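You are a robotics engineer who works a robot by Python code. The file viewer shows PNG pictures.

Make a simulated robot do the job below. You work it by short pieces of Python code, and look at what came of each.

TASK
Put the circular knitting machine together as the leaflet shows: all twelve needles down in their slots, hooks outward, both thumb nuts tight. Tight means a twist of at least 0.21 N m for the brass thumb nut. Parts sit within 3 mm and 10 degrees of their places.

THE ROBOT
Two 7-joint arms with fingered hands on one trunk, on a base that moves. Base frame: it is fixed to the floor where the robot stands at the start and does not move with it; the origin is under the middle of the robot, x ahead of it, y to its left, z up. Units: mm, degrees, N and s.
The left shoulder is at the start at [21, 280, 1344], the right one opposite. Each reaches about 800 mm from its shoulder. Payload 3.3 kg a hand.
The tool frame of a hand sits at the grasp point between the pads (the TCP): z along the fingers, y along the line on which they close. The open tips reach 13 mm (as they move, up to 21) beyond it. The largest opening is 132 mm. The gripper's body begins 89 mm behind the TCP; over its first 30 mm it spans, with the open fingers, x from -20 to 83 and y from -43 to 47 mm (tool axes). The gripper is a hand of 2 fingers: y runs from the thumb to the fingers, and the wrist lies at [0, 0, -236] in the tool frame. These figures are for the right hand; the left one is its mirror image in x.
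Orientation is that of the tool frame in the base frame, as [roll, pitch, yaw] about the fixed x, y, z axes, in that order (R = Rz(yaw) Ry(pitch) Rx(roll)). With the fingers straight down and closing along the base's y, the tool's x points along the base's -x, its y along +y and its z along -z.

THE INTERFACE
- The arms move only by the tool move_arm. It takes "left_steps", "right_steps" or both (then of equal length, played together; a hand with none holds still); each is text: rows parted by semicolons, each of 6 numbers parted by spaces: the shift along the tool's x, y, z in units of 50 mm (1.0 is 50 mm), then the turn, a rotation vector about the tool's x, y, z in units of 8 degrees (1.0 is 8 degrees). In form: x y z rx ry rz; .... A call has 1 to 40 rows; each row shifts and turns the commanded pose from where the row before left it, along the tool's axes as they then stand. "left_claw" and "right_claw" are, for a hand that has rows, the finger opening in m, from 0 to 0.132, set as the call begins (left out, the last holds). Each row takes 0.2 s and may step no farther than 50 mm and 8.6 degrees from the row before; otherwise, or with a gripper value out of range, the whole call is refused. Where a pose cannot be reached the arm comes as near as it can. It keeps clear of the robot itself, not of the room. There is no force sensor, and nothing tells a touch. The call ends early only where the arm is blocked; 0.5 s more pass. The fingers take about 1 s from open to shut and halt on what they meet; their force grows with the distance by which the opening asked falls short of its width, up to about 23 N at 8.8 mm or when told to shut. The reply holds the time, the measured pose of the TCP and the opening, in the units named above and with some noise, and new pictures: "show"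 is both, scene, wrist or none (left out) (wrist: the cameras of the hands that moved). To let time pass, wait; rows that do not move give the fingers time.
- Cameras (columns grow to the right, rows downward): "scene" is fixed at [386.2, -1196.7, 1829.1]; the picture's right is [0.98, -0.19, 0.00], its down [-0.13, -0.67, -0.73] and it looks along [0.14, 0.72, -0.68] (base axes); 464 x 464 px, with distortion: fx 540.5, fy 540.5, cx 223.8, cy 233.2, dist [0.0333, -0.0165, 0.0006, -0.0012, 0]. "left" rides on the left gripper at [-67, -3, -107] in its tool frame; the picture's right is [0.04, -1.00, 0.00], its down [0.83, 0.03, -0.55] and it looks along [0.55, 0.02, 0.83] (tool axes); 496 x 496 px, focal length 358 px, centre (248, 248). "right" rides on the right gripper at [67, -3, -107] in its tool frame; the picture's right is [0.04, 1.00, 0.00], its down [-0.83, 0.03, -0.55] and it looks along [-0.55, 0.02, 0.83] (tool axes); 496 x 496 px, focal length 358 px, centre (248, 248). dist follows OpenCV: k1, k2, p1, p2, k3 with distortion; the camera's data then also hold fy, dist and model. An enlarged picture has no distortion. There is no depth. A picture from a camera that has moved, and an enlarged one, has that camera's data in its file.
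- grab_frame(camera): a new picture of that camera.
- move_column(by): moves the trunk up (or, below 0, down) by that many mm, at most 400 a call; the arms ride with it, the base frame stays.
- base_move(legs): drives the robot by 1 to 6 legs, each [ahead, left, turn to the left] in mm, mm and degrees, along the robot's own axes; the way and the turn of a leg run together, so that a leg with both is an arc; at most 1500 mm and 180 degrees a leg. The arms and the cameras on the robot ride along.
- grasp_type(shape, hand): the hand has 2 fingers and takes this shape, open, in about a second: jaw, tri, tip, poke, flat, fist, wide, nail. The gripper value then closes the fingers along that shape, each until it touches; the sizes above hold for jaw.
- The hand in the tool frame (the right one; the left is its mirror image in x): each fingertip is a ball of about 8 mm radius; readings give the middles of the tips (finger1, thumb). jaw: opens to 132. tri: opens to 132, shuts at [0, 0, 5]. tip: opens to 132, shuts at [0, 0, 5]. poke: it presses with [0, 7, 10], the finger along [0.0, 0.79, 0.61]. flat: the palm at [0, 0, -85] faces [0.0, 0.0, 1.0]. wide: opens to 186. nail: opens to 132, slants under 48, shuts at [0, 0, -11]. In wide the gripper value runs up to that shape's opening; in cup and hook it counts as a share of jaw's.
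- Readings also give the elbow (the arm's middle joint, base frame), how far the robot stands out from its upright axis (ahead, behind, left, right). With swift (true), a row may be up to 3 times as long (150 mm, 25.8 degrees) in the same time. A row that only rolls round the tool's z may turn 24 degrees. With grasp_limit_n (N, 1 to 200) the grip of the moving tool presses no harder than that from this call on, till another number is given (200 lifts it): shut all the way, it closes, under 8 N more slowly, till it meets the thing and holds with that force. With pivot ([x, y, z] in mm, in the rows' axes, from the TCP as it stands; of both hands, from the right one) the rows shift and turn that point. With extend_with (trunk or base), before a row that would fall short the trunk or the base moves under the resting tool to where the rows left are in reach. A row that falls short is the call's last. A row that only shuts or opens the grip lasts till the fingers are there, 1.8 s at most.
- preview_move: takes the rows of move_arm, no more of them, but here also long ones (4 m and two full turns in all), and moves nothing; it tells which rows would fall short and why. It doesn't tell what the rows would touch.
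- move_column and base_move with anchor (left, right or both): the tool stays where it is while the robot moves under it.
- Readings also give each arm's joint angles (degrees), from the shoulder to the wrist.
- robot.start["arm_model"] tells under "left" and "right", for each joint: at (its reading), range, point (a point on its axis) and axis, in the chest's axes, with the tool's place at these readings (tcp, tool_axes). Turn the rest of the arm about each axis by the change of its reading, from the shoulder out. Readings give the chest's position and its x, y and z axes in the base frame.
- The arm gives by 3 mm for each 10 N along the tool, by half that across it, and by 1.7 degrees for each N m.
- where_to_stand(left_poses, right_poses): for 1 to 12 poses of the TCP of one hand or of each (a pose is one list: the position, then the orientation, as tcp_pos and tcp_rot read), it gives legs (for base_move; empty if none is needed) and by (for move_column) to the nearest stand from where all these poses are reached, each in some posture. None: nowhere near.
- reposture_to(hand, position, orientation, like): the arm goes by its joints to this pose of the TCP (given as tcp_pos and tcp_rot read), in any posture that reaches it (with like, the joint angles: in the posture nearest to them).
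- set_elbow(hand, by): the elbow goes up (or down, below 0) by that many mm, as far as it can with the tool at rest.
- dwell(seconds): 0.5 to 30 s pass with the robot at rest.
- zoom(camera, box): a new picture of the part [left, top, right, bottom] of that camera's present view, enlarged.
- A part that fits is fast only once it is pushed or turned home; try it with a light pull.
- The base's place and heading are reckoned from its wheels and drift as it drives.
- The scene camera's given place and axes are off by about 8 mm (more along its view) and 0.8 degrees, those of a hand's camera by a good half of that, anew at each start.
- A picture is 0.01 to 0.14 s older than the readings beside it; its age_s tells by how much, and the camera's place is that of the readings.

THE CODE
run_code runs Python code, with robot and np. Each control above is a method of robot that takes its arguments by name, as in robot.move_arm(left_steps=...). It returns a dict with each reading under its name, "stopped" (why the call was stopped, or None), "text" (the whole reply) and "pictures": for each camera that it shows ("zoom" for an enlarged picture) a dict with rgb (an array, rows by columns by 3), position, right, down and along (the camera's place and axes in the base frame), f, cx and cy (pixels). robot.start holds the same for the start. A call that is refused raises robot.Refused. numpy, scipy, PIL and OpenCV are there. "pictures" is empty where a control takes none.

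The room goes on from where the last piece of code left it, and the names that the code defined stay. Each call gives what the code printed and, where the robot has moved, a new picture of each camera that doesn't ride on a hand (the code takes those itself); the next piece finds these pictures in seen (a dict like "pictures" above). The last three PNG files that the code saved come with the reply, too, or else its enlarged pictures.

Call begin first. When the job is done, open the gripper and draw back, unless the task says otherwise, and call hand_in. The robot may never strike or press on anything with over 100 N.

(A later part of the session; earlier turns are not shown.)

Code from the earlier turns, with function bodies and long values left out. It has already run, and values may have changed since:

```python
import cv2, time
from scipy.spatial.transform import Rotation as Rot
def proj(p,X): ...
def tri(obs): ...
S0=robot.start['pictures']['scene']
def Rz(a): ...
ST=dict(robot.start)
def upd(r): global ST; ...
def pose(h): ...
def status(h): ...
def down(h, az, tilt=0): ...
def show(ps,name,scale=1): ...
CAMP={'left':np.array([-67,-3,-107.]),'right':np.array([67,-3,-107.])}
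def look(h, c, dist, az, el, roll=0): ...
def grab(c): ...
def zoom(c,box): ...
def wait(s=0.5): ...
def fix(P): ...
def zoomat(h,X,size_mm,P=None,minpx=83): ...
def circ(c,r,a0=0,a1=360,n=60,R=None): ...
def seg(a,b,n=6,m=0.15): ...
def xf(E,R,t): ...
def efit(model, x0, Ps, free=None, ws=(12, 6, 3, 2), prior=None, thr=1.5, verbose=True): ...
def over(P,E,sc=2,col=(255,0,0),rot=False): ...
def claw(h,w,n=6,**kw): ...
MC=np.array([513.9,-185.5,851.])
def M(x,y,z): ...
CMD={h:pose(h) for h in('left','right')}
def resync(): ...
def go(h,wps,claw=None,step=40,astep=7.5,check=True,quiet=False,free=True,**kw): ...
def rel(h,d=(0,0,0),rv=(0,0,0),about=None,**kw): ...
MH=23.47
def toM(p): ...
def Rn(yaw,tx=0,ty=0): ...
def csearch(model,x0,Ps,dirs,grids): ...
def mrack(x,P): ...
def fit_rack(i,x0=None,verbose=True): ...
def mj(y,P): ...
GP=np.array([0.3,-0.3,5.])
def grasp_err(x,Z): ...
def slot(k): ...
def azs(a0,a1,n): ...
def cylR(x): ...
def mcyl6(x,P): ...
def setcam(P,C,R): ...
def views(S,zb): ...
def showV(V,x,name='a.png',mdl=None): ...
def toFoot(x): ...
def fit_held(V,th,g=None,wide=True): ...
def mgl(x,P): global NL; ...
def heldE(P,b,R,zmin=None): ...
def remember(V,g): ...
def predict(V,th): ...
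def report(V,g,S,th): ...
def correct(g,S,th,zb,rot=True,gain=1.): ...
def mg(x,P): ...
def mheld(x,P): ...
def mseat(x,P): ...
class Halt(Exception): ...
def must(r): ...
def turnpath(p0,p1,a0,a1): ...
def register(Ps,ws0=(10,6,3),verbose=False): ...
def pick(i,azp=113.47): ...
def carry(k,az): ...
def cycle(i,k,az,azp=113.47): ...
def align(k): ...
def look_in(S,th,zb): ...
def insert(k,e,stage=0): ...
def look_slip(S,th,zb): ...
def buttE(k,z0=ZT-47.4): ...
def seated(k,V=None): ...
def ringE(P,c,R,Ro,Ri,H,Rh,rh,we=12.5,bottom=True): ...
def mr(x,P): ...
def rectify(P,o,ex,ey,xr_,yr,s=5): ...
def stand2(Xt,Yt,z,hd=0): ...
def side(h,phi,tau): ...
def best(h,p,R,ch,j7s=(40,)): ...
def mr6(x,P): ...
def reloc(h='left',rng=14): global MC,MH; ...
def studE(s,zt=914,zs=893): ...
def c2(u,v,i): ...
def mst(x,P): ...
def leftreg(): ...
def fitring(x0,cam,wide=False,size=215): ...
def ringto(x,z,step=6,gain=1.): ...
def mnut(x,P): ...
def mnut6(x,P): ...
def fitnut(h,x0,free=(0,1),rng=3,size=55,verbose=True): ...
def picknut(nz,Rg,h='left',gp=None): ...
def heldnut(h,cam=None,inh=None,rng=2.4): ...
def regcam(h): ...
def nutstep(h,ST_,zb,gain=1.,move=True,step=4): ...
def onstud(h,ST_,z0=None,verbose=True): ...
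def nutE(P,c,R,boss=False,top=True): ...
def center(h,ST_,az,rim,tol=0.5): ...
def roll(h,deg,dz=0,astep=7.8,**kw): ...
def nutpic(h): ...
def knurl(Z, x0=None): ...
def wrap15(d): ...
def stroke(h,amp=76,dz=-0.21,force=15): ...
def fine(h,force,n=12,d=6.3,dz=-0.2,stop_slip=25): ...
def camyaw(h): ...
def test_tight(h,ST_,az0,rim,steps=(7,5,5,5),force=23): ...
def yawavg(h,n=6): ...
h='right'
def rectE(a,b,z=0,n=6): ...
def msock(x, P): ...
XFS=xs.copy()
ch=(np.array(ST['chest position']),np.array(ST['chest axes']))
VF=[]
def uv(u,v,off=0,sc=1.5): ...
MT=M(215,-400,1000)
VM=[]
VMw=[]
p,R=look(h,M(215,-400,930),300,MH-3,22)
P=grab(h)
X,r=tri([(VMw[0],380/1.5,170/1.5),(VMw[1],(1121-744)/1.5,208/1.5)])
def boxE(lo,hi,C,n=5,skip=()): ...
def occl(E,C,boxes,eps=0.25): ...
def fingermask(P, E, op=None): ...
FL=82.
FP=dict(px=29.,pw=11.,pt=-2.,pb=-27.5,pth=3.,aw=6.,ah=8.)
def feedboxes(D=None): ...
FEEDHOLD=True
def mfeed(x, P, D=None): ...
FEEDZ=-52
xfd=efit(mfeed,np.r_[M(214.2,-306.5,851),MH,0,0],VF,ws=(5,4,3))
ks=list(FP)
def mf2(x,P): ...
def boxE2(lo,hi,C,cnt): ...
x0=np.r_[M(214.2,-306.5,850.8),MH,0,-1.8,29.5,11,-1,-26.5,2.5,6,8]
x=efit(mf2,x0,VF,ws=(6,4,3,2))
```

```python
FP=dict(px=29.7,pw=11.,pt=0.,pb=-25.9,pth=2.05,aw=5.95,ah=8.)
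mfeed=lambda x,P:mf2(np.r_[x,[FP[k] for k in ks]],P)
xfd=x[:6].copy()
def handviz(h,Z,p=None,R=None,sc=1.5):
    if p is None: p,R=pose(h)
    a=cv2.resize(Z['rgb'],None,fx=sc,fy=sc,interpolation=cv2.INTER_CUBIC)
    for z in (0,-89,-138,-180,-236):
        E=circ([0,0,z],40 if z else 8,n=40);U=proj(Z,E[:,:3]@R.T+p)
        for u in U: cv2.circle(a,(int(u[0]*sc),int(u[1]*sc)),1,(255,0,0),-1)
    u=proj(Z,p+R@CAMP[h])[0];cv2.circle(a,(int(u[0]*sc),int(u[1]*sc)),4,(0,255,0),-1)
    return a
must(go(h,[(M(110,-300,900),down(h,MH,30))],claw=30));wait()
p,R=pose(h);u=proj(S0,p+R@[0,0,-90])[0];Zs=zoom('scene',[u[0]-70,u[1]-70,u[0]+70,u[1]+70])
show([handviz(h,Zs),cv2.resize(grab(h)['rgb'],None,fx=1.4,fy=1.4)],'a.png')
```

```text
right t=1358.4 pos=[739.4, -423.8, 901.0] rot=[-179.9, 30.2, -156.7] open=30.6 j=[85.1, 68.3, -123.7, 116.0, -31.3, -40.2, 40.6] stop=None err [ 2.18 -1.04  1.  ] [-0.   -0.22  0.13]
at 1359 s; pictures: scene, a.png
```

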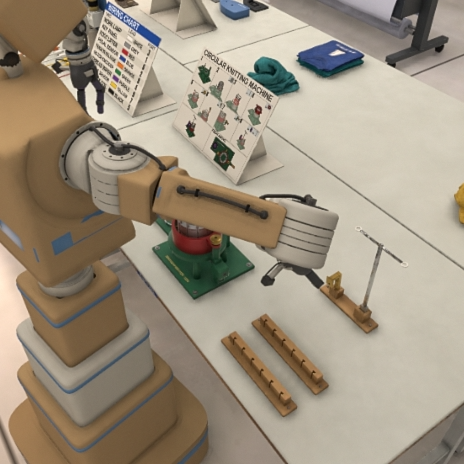

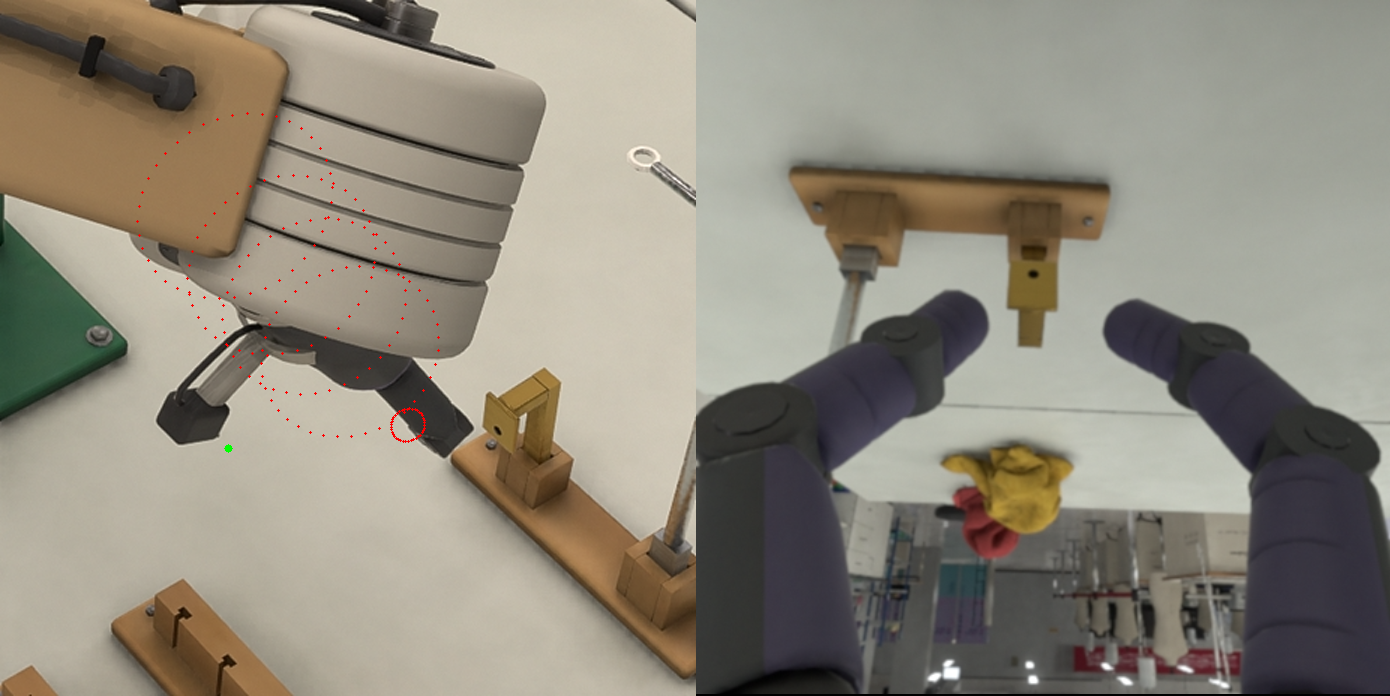

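```python
print(toM(ST['right_elbow']))
pL,RL=look('left',M(100,0,915),290,MH-90,28);print(toM(pL),toM(pL+RL@[0,0,-236]),best('left',pL,RL,ch,(0,))[0])
must(go('left',[(M(20,230,1060),down('left',MH-90,15)),(pL,RL)],claw=70));wait()
P=grab('left');Z=zoomat('left',M(150,-300,950),330,P)
show([fix(P)['rgb'][::-1,::-1],handviz('right',Z,sc=1)[::-1,::-1]],'a.png',1.5)
```

```text
[-105.07 -469.08 1284.6 ]
[103.42 146.19 988.79] [ 103.42  258.8  1196.19] 15.0435345697359
left t=1361.5 pos=[557.3, -15.4, 988.5] rot=[-179.9, -28.3, -66.9] open=69.6 j=[92.4, 7.5, -110.1, 62.8, -49.9, 28.6, -35.4] stop=None err [ 1.3  -0.42 -0.29] [ 0.22 -0.    0.03]
at 1362 s; pictures: scene, a.png
```

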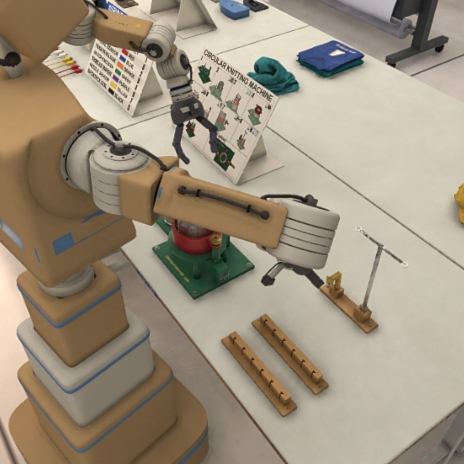

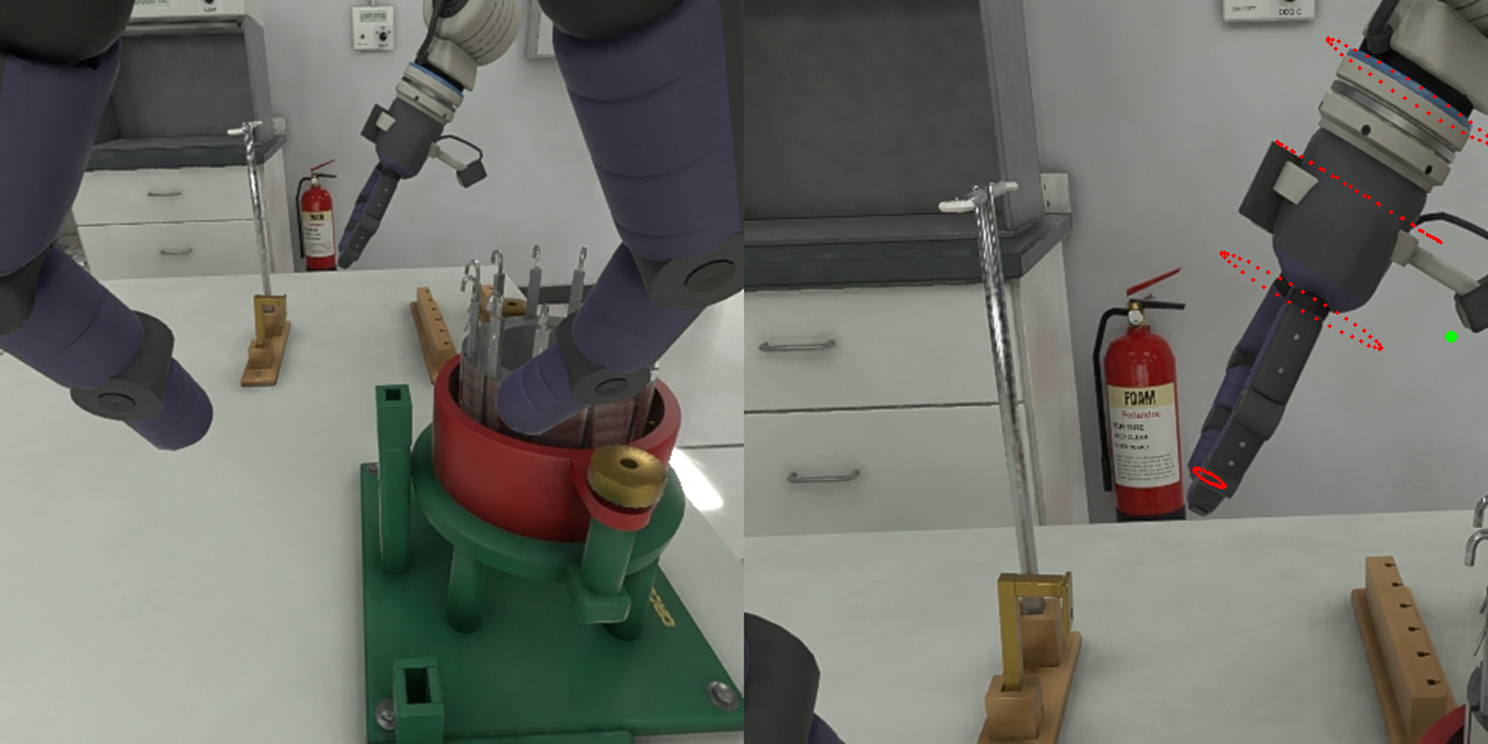

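```python
h='right';R30=down(h,MH,30)
print([np.round(best(h,p,R30,ch,(60,))[0]) for p in (M(208,-306,846),M(208,-306,900),M(82,0,955),M(82,0,1030))])
GF=np.array([-5.5,0,-4.6])
def feedgrasp(x):
    Rf=Rn(*x[3:6]);R=Rf@Rz(-MH)@R30;return x[:3]+Rf@GF-R@GP,R
p,R=feedgrasp(xfd)
must(go(h,[(p-R[:,2]*60,R,25),(p-R[:,2]*28,R,12)],claw=30));wait()
def seefeed(x0,rng=2.,ws=(5,4,3)):
    P=grab(h);Z=zoomat(h,x0[:3]+Rn(*x0[3:6])@[-12,0,-25],75,P)
    x=csearch(mfeed,x0,[Z],np.c_[np.array([Z['right'],Z['down']]),np.zeros((2,3))],[np.arange(-rng,rng+.1,.5)]*2) if rng else x0
    x=efit(mfeed,x,[Z],ws=ws,prior=[2,2,2,1,1,1],verbose=False);return x,Z
x,Z=seefeed(xfd,3);print(toM(x[:3]),x[3]-MH,x[4:],efit.inl)
ZL=zoomat('left',M(180,-306,930),260)
show([over(Z,mfeed(x,Z),1.5,rot=True),cv2.resize(ZL['rgb'][::-1,::-1],None,fx=1.5,fy=1.5)],'a.png')
```

```text
[np.float64(58.0), np.float64(52.0), np.float64(4.0), np.float64(3.0)]
right t=1364.2 pos=[815.7, -395.8, 873.5] rot=[178.9, 33.0, -157.3] open=30.9 j=[79.1, 59.0, -120.6, 95.0, -22.7, -29.9, 34.9] stop=None err [ 1.27  1.11 -0.13] [ 0.24  0.03 -0.05]
[ 214.04 -305.9   850.51] 0.11252644507077036 [ 0.1  -3.07] 0.8888888888888888
at 1365 s; pictures: scene, a.png
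```

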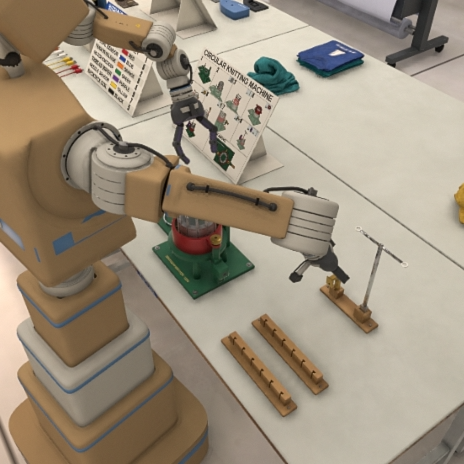

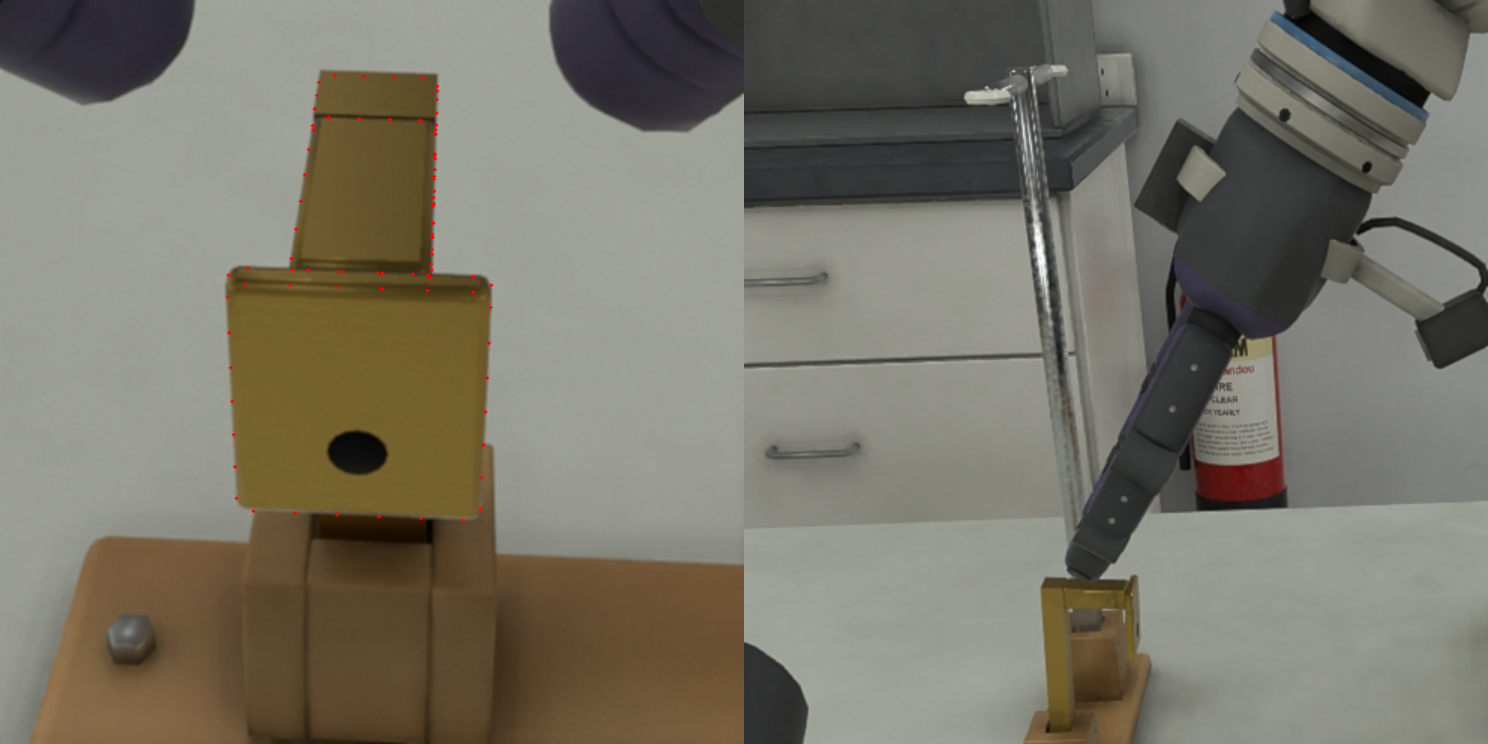

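```python
def servo_to(h,p,R,Z,gain=1.,back=0,step=8):
    # move so that the hand seen in picture Z (tp,tR) comes to p,R
    e=p-R[:,2]*back-Z['tp'];rv=np.degrees(Rot.from_matrix(R@Z['tR'].T).as_rotvec());print('  servo',Rz(-MH)@e,rv)
    must(rel(h,e*gain,rv*(np.abs(rv)>0.35),step=step,quiet=True));wait();return e
x[4]=0.3;p,R=feedgrasp(x)
servo_to(h,p,R,Z,back=8)
x,Z=seefeed(x,1.5);x[4]=0.3;p,R=feedgrasp(x);servo_to(h,p,R,Z,step=4)
x,Z=seefeed(x,1.5);x[4]=0.3;p,R=feedgrasp(x);print(toM(x[:3]),x[3]-MH,x[4:],efit.inl,'err',Rz(-MH)@(p-Z['tp']))
ZL=zoomat('left',M(205,-306,850),130)
show([over(Z,mfeed(x,Z),1.5,rot=True),cv2.resize(ZL['rgb'][::-1,::-1],None,fx=1.5,fy=1.5)],'a.png')
```

```text
servo [  9.     0.31 -16.03] [-0.57 -0.32 -0.06]
  servo [ 4.52 -0.24 -5.84] [-0.07 -0.56 -0.1 ]
[ 213.19 -305.94  852.12] -0.02695239610053335 [ 0.3  -3.81] 0.8133333333333334 err [-0.49  0.08  0.21]
at 1368 s; pictures: scene, a.png
```

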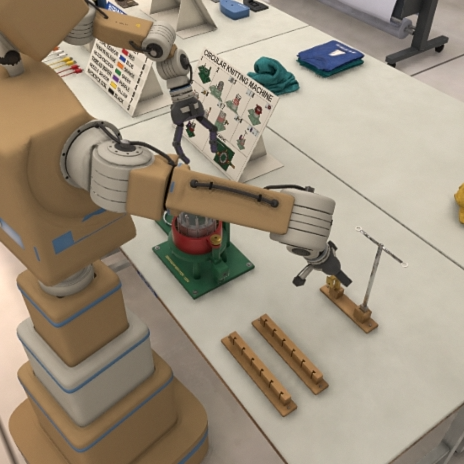

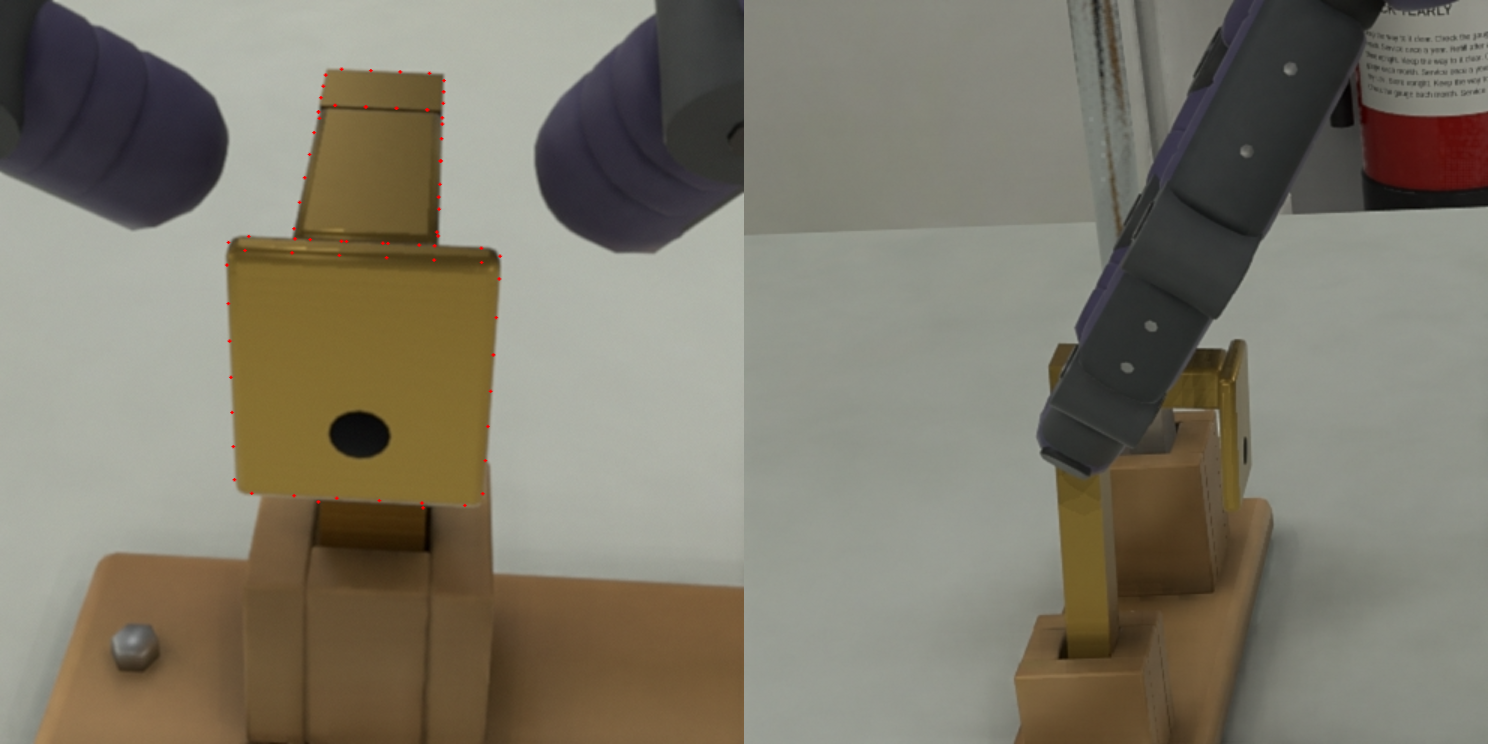

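```python
must(rel(h,[0,0,-0.9],quiet=True));claw(h,0,7,grasp_limit_n=18);wait()
x,Z=seefeed(x,1.5);print(toM(x[:3]),x[3]-MH,x[4:],efit.inl,ST['right_opening'])
must(rel(h,[0,0,3],Rz(MH)@[-0.3,2.9,0],M(217,-306,782),astep=1.5,quiet=True))
must(rel(h,[0,0,7],step=3,quiet=True));wait()
x2=x.copy();x2[:3]+=Rz(MH)@[3.5,0,10];x2[4:]=0
x2,Z2=seefeed(x2,2);print(toM(x2[:3]),x2[3]-MH,x2[4:],efit.inl,status(h))
ZL=zoomat('left',M(205,-306,850),170)
show([over(Z2,mfeed(x2,Z2),1.5,rot=True),cv2.resize(ZL['rgb'][::-1,::-1],None,fx=1.5,fy=1.5)],'a.png')
```

```text
[ 212.51 -305.54  851.79] -0.2940936211924381 [-0.53 -4.18] 0.6875 9.5
[ 216.01 -305.61  862.65] -0.3566468550891777 [-0.8  -1.58] 0.7575757575757576 right t=1373.7 pos=[830.1, -389.9, 861.4] rot=[180.0, 30.4, -156.8] open=9.5 j=[78.0, 53.7, -119.9, 86.4, -25.6, -24.7, 36.3] stop=None
at 1374 s; pictures: scene, a.png
```

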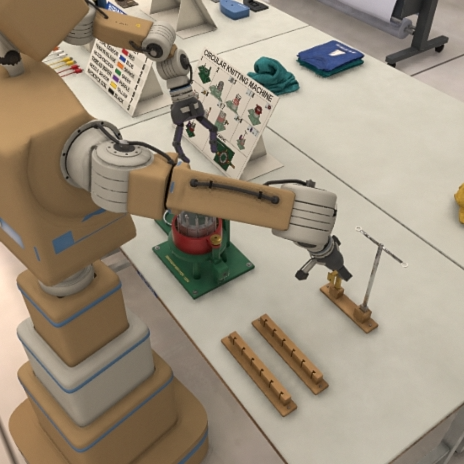

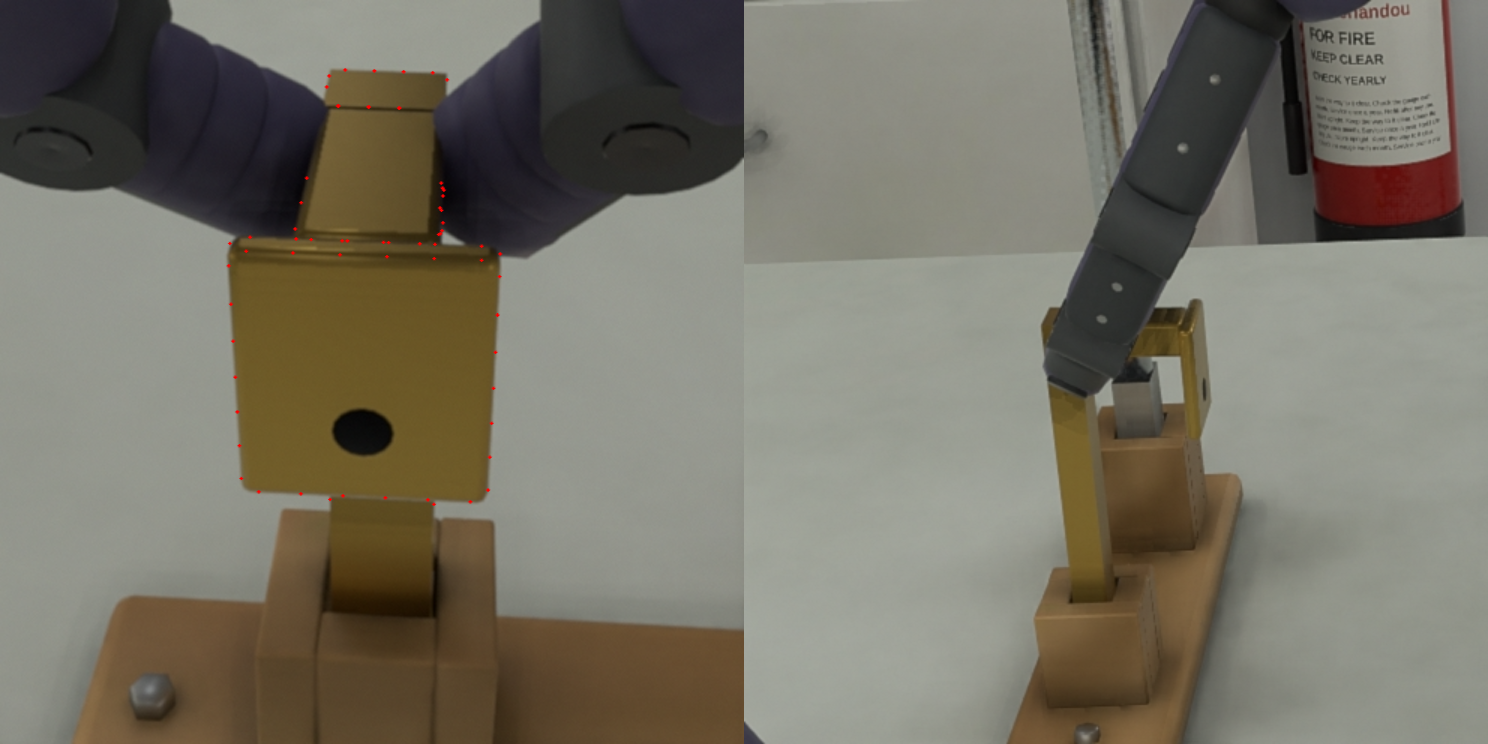

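```python
must(rel(h,[0,0,22],step=5,quiet=True));wait()
ZL=zoomat('left',M(205,-306,900),290);Zr=zoomat(h,M(205,-306,835),120)
show([Zr['rgb'][::-1,::-1],ZL['rgb'][::-1,::-1]],'a.png',1.5)
```

```text
at 1376 s; pictures: scene, a.png
```

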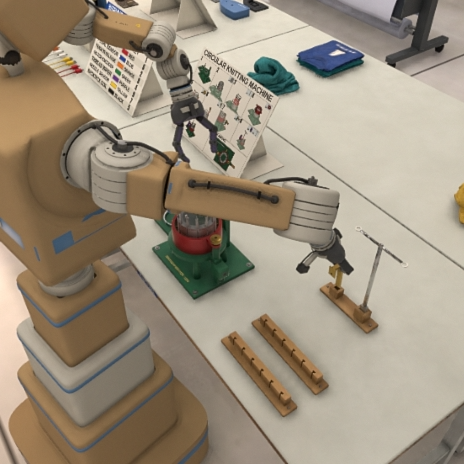

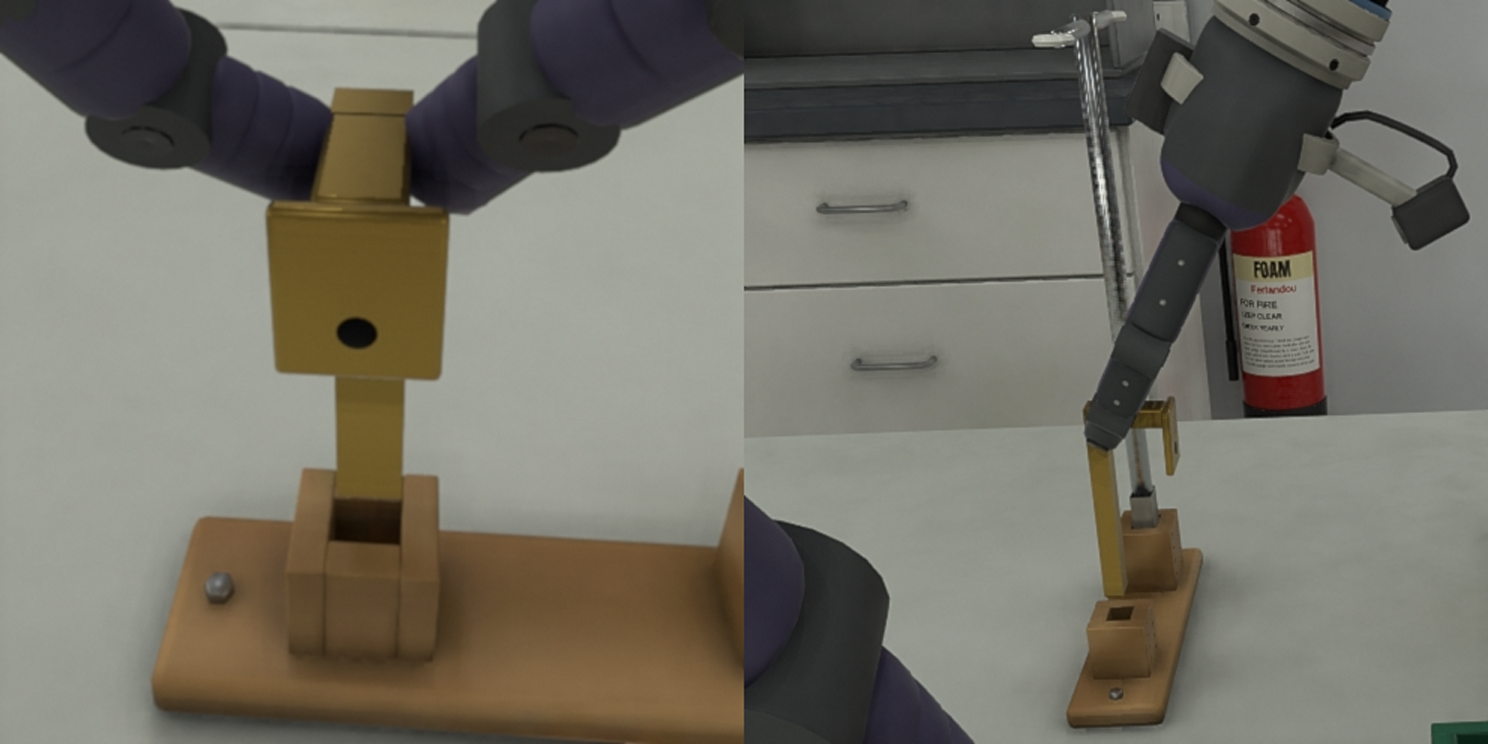

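```python
must(go(h,[(M(175,-260,890),R30,12),(M(140,-190,1000),R30,25)]));wait()
pL2,RL2=look('left',M(87,0,915),260,MH-90,28)
for Yt in (37,80,120):
  for hd in (10,18):
        c_=stand2(-338,Yt,1308,hd)
        print(Yt,hd,[np.round(best(h,p,R30,c_,(60,))[0]) for p in (M(82,0,955),M(82,0,1030),M(140,-190,1000))],np.round(best('left',pL2,RL2,c_,(0,))[0]))
print(ST['text'][-900:] if 'text' in ST else list(ST))
```

```text
right t=1378.1 pos=[720.7, -309.3, 999.3] rot=[179.9, 29.7, -156.7] open=9.5 j=[97.0, 45.2, -111.0, 120.4, -69.7, -33.7, 82.2] stop=None err [-0.93  0.52 -0.7 ] [-0.04  0.31  0.23]
37 10 [np.float64(3.0), np.float64(2.0), np.float64(21.0)] 15.0
37 18 [np.float64(9.0), np.float64(8.0), np.float64(12.0)] -1.0
80 10 [np.float64(11.0), np.float64(10.0), np.float64(20.0)] 8.0
80 18 [np.float64(6.0), np.float64(12.0), np.float64(11.0)] -8.0
120 10 [np.float64(13.0), np.float64(15.0), np.float64(21.0)] 1.0
120 18 [np.float64(13.0), np.float64(5.0), np.float64(12.0)] -99
clock: 0.0
left_tcp_pos: [283.8, 0.6, 1152.6]
left_tcp_rot: [179.9, 0.0, 180.0]
left_opening: 132.1
left_shape: jaw
left_fingertips: [[0.0, 73.8, 5.0], [-0.2, -75.4, 5.0]]
left_joint angles: [118.4, -8.1, -93.1, 98.7, -78.1, 26.3, -71.1]
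left_elbow: [271.7, 211.3, 1475.2]
right_tcp_pos: [186.2, -593.3, 1096.2]
right_tcp_rot: [179.9, 0.0, 180.0]
right_opening: 132.2
right_shape: jaw
right_fingertips: [[-0.5, 74.4, 5.1], [0.4, -74.2, 5.7]]
right_joint angles: [119.7, 20.5, 95.5, 111.0, 64.6, 19.8, 45.3]
right_elbow: [249.8, -410.5, 1469.7]
trunk travel left (down, up): [-625.0, 136.0]
robot x, y, heading: [-1.0, -1.4, 0.1]
stands out: [375.0, 280.0, 336.0, 679.0]
chest position: [4.5, -2.8, 1343.3]
chest axes: [[1.0, 0.0, -0.0063], [0.0, 1.0, 0.0023], [0.0063, -0.0023, 1.0]]
at 1379 s; pictures: scene
```

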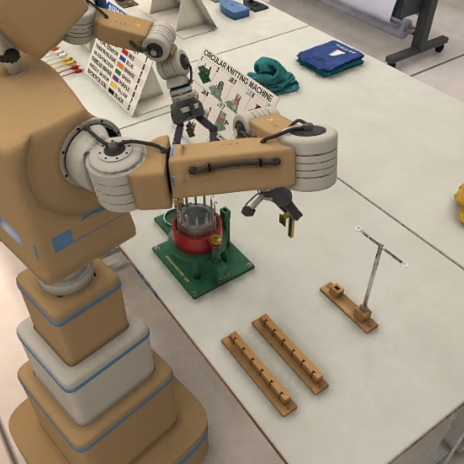

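```python
r=upd(robot.base_move(legs=[[5,40,0]]));print(r['stopped'],r['robot x, y, heading']);resync()
pL,RL=look('left',M(30,0,925),270,MH-90,45)
must(go('left',[(pL,RL)],claw=100));wait()
P,Z,x=reloc('left');print(MC,MH,toM(np.r_[r['robot x, y, heading'][:2],0]))
show([over(Z,mcyl6(x,Z),1.5,rot=True)],'a.png')
```

```text
None [165.8, -258.3, 32.8]
left t=1381.2 pos=[507.1, -82.0, 1024.1] rot=[179.9, -11.6, -66.9] open=96.7 j=[100.4, -9.2, -105.3, 73.2, -64.9, 17.4, -13.8] stop=None err [-0.65 -0.64 -0.09] [-0.13  0.05 -0.03]
fit [ 516.01 -190.94  926.16   23.21    0.      0.  ] med 0.16 inl 0.73
shift [-2.27 -0.91  0.16  0.09  0.    0.  ]
[ 516.02 -191.02  851.  ] 23.20748102626266 [-348.4    76.18    0.  ]
at 1382 s; pictures: scene, a.png
```

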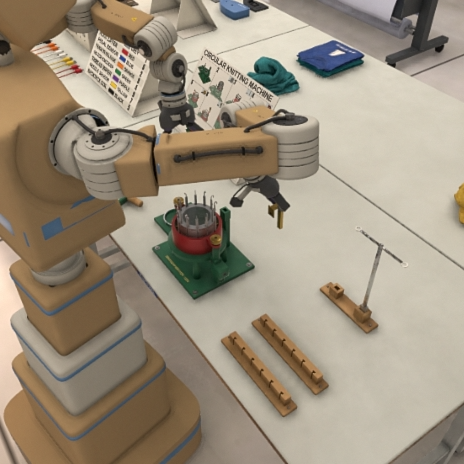

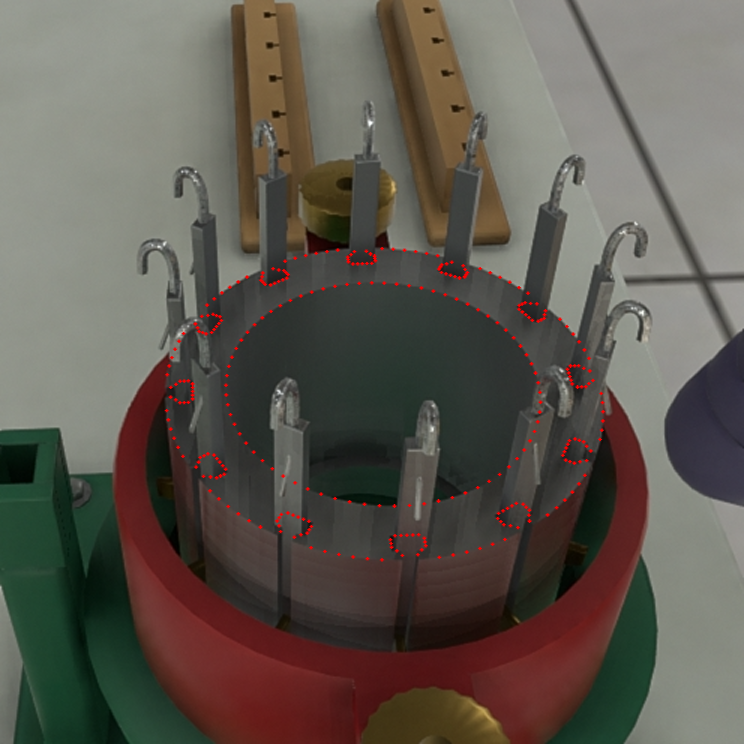

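```python
FEEDHOLD=False
pL,RL=look('left',M(84,0,935),255,MH-90,30);print(toM(pL))
must(go('left',[(pL,RL)],claw=110,quiet=True))
R30=down(h,MH,30)
SOCK=M(*XFS[:3])
def tcp_for_bottom(b): return b+Rz(MH)@(GF+[0,0,FL])-R30@GP
p=tcp_for_bottom(SOCK+Rz(MH)@[12,0,28])
must(go(h,[(M(135,-90,1030),R30,25),(p+Rz(MH)@[15,0,10],R30,20),(p,R30,10)]));wait()
PL=grab('left');ZL=zoomat('left',M(84,0,950),150,PL);PR=grab(h);ZR=zoomat(h,M(92,0,955),130,PR)
pm,Rm=pose(h);x0=np.r_[pm+Rm@GP-Rz(MH)@GF,MH,0,0]
show([over(ZR,mfeed(x0,ZR),1.5,rot=True),over(ZL,mfeed(x0,ZL),1.5,rot=True)],'a.png')
```

```text
[ 86.64 113.21 996.38]
right t=1385.8 pos=[599.3, -154.5, 1012.9] rot=[-179.9, 30.1, -156.7] open=9.5 j=[108.9, 5.7, -119.7, 118.0, -72.3, -22.3, 120.8] stop=None err [-0.97  0.62  0.52] [-0.04 -0.13  0.04]
at 1386 s; pictures: scene, a.png
```

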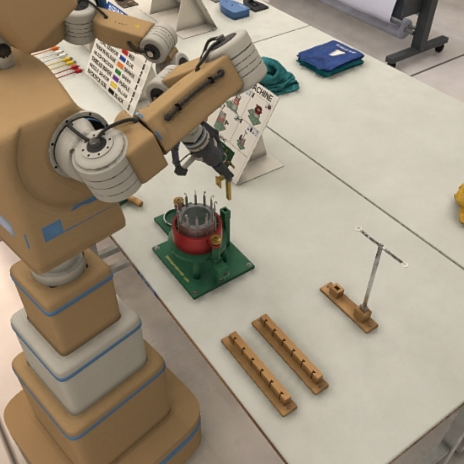

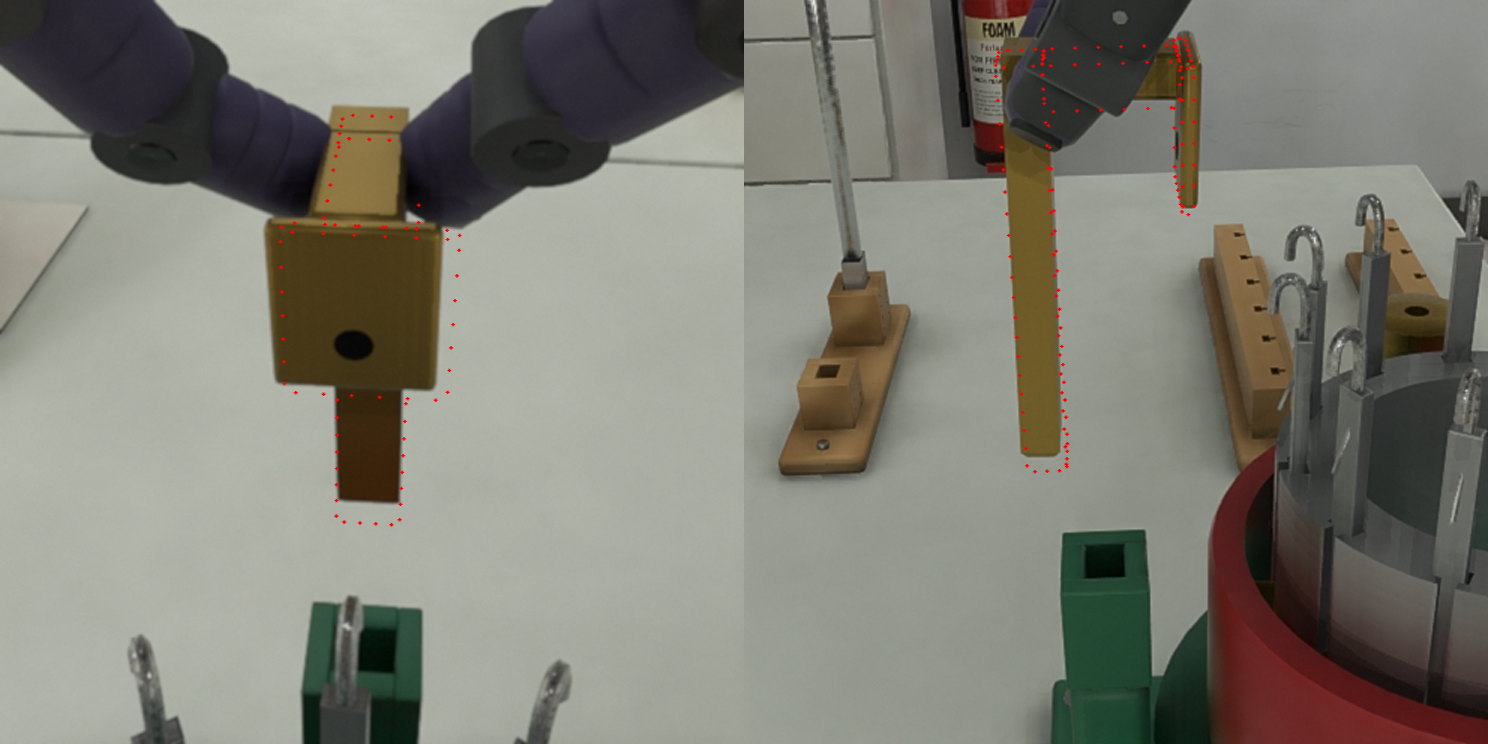

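```python
def reg2(Z,E0,rng=3,st=.5):
    # shift the camera sideways so that the fixed edges E0 match
    B=np.array([Z['right'],Z['down']]);m=lambda x,P:np.c_[E0[:,:3]+x@B,E0[:,3:]]
    x=csearch(m,np.zeros(2),[Z],np.eye(2),[np.arange(-rng,rng+.01,st)]*2);x=efit(m,x,[Z],ws=(4,3),verbose=False)
    Q=dict(Z);Q['position']=Z['position']-x@B
    if 'tp' in Z: Q['tp']=Z['tp']-x@B
    return Q,x,efit.inl
def mfeedL(x,P):
    global FL
    FL=x[6];return mfeed(x[:6],P)
ES=msock(XFS,None)
def feedviews(size=135,zc=950):
    ZL=zoomat('left',M(82,0,zc),size);ZR=zoomat(h,M(88,0,zc),size*0.95)
    (ZL,a,i1),(ZR,b,i2)=reg2(ZL,ES),reg2(ZR,ES);print('reg',a,'%.2f'%i1,b,'%.2f'%i2);return [ZR,ZL]
VV=feedviews()
x=np.r_[x0,79.]
x=csearch(mfeedL,x,VV,np.c_[Rz(MH).T,np.zeros((3,4))],[np.arange(-2,2.1,1),np.arange(-1,3.1,1),np.arange(-1,3.1,1)])
x=efit(mfeedL,x,VV,ws=(10,6,4,3));xF=x[:6].copy();FL=x[6]
b=x[:3]+Rn(*x[3:6])@[0,0,-FL];print('bottom-socket',Rz(-MH)@(b-SOCK),'yaw',x[3]-MH,'tilt',x[4:6],FL)
show([over(Z,np.vstack([mfeed(xF,Z),ES]),1.5,rot=True) for Z in VV],'a.png')
```

```text
reg [0.68 0.03] 0.88 [0.76 1.39] 0.69
fit [ 604.71 -151.12 1013.87   24.02   -1.4    -1.32   79.47] med 0.61 inl 0.54
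bottom-socket [11.78  0.32 31.94] yaw 0.8091673839330262 tilt [-1.4  -1.32] 79.46713988349617
at 1386 s; pictures: a.png
```

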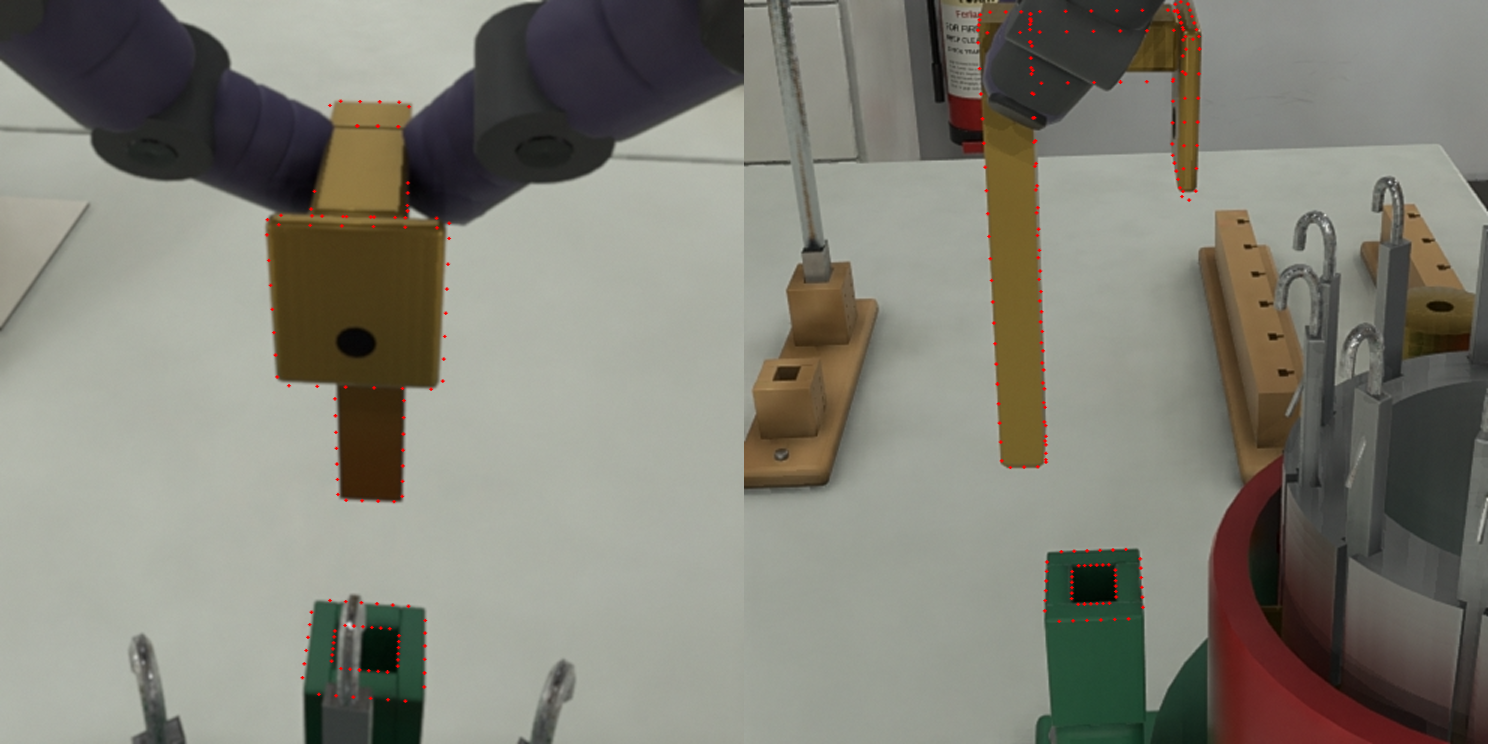

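```python
def feedstep(zb,gain=1.,move=True,step=5,rot=True):
    global xF,VV
    VV=feedviews(125,SOCK[2]+42+max(zb,0)*0.3)
    x=csearch(mfeed,xF,VV,np.c_[Rz(MH).T[:2],np.zeros((2,3))],[np.arange(-1.5,1.6,.5)]*2)
    x=efit(mfeed,x,VV,ws=(6,4,3),verbose=False);R=Rn(*x[3:6]);b=x[:3]+R@[0,0,-FL];e=b-SOCK;xF=x.copy()
    print(' bottom-socket',Rz(-MH)@e,'yaw %.2f'%(x[3]-MH),'tilt',x[4:6],'inl %.2f'%efit.inl)
    ims=[over(Z,np.vstack([mfeed(x,Z),ES]),1.5,rot=True) for Z in VV]
    if move:
        rv=np.degrees(Rot.from_matrix(Rz(MH-0.3)@R.T).as_rotvec());rv=rv*(np.abs(rv)>0.4)*rot;d=np.r_[-e[:2]*gain,zb-e[2]]
        must(rel(h,d,rv,b,step=step,astep=2,quiet=True));wait()
        R2=Rot.from_rotvec(np.radians(rv)).as_matrix()@R;xF[:3]=b+d+R2@[0,0,FL]
        if rot: xF[3:]=[MH-0.3,0,0]
    return e,ims
e,ims=feedstep(10)
e,ims=feedstep(4,.8)
e,ims=feedstep(3,move=False)
show(ims,'a.png')
```

```text
reg [0.66 0.06] 0.79 [0.77 1.37] 0.77
 bottom-socket [11.83  0.32 32.08] yaw 0.20 tilt [-1.13 -1.47] inl 0.49
reg [0.69 0.39] 0.75 [-0.41  0.82] 0.60
 bottom-socket [ 1.1  -0.27 10.74] yaw -0.25 tilt [ 0.26 -0.45] inl 0.64
reg [0.67 0.34] 0.67 [-0.29  0.41] 0.48
 bottom-socket [-0.3   0.36  4.2 ] yaw -0.26 tilt [-0.19 -0.13] inl 0.55
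at 1389 s; pictures: scene, a.png
```

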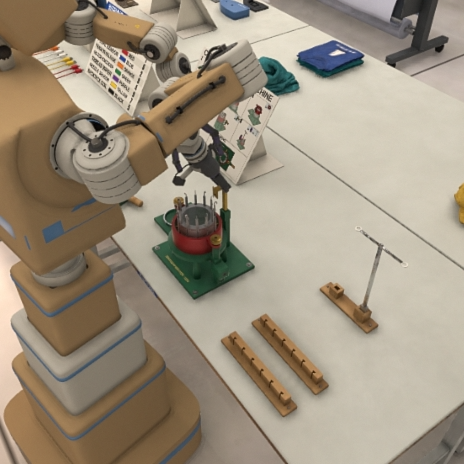

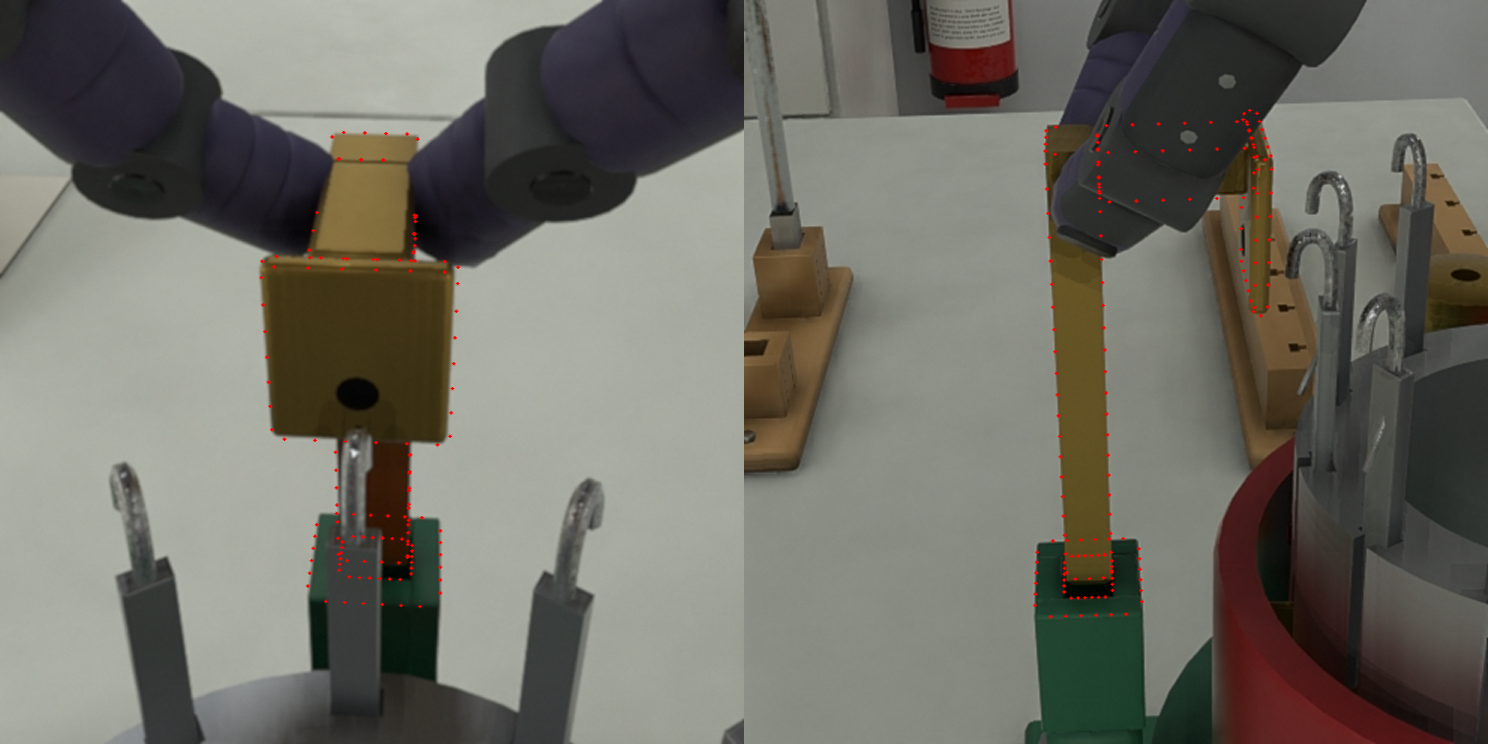

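```python
e,ims=feedstep(1.0,.5,step=2,rot=False)
e,ims=feedstep(-4,.5,step=1.5,rot=False)
FEEDHOLD=True;FEEDZ=-70
e,ims=feedstep(-4,move=False)
print(status(h),CMD[h][0])
show(ims,'a.png')
```

```text
reg [0.66 0.35] 0.65 [-0.29  0.42] 0.50
 bottom-socket [-0.29  0.36  4.25] yaw -0.32 tilt [-0.16 -0.15] inl 0.56
reg [0.77 0.27] 0.56 [-1.    0.38] 0.44
 bottom-socket [0.18 0.06 0.55] yaw 0.09 tilt [-0.09 -0.31] inl 0.56
reg [0.78 0.15] 0.69 [0.89 1.31] 0.46
 bottom-socket [ 0.07  0.78 -3.73] yaw 0.07 tilt [-0.28 -0.16] inl 0.56
right t=1392.1 pos=[590.9, -158.2, 977.2] rot=[179.0, 28.4, -157.6] open=9.5 j=[104.6, 5.2, -122.7, 116.8, -69.2, -26.0, 120.7] stop=None [ 590.89 -160.23  976.1 ]
at 1392 s; pictures: scene, a.png
```

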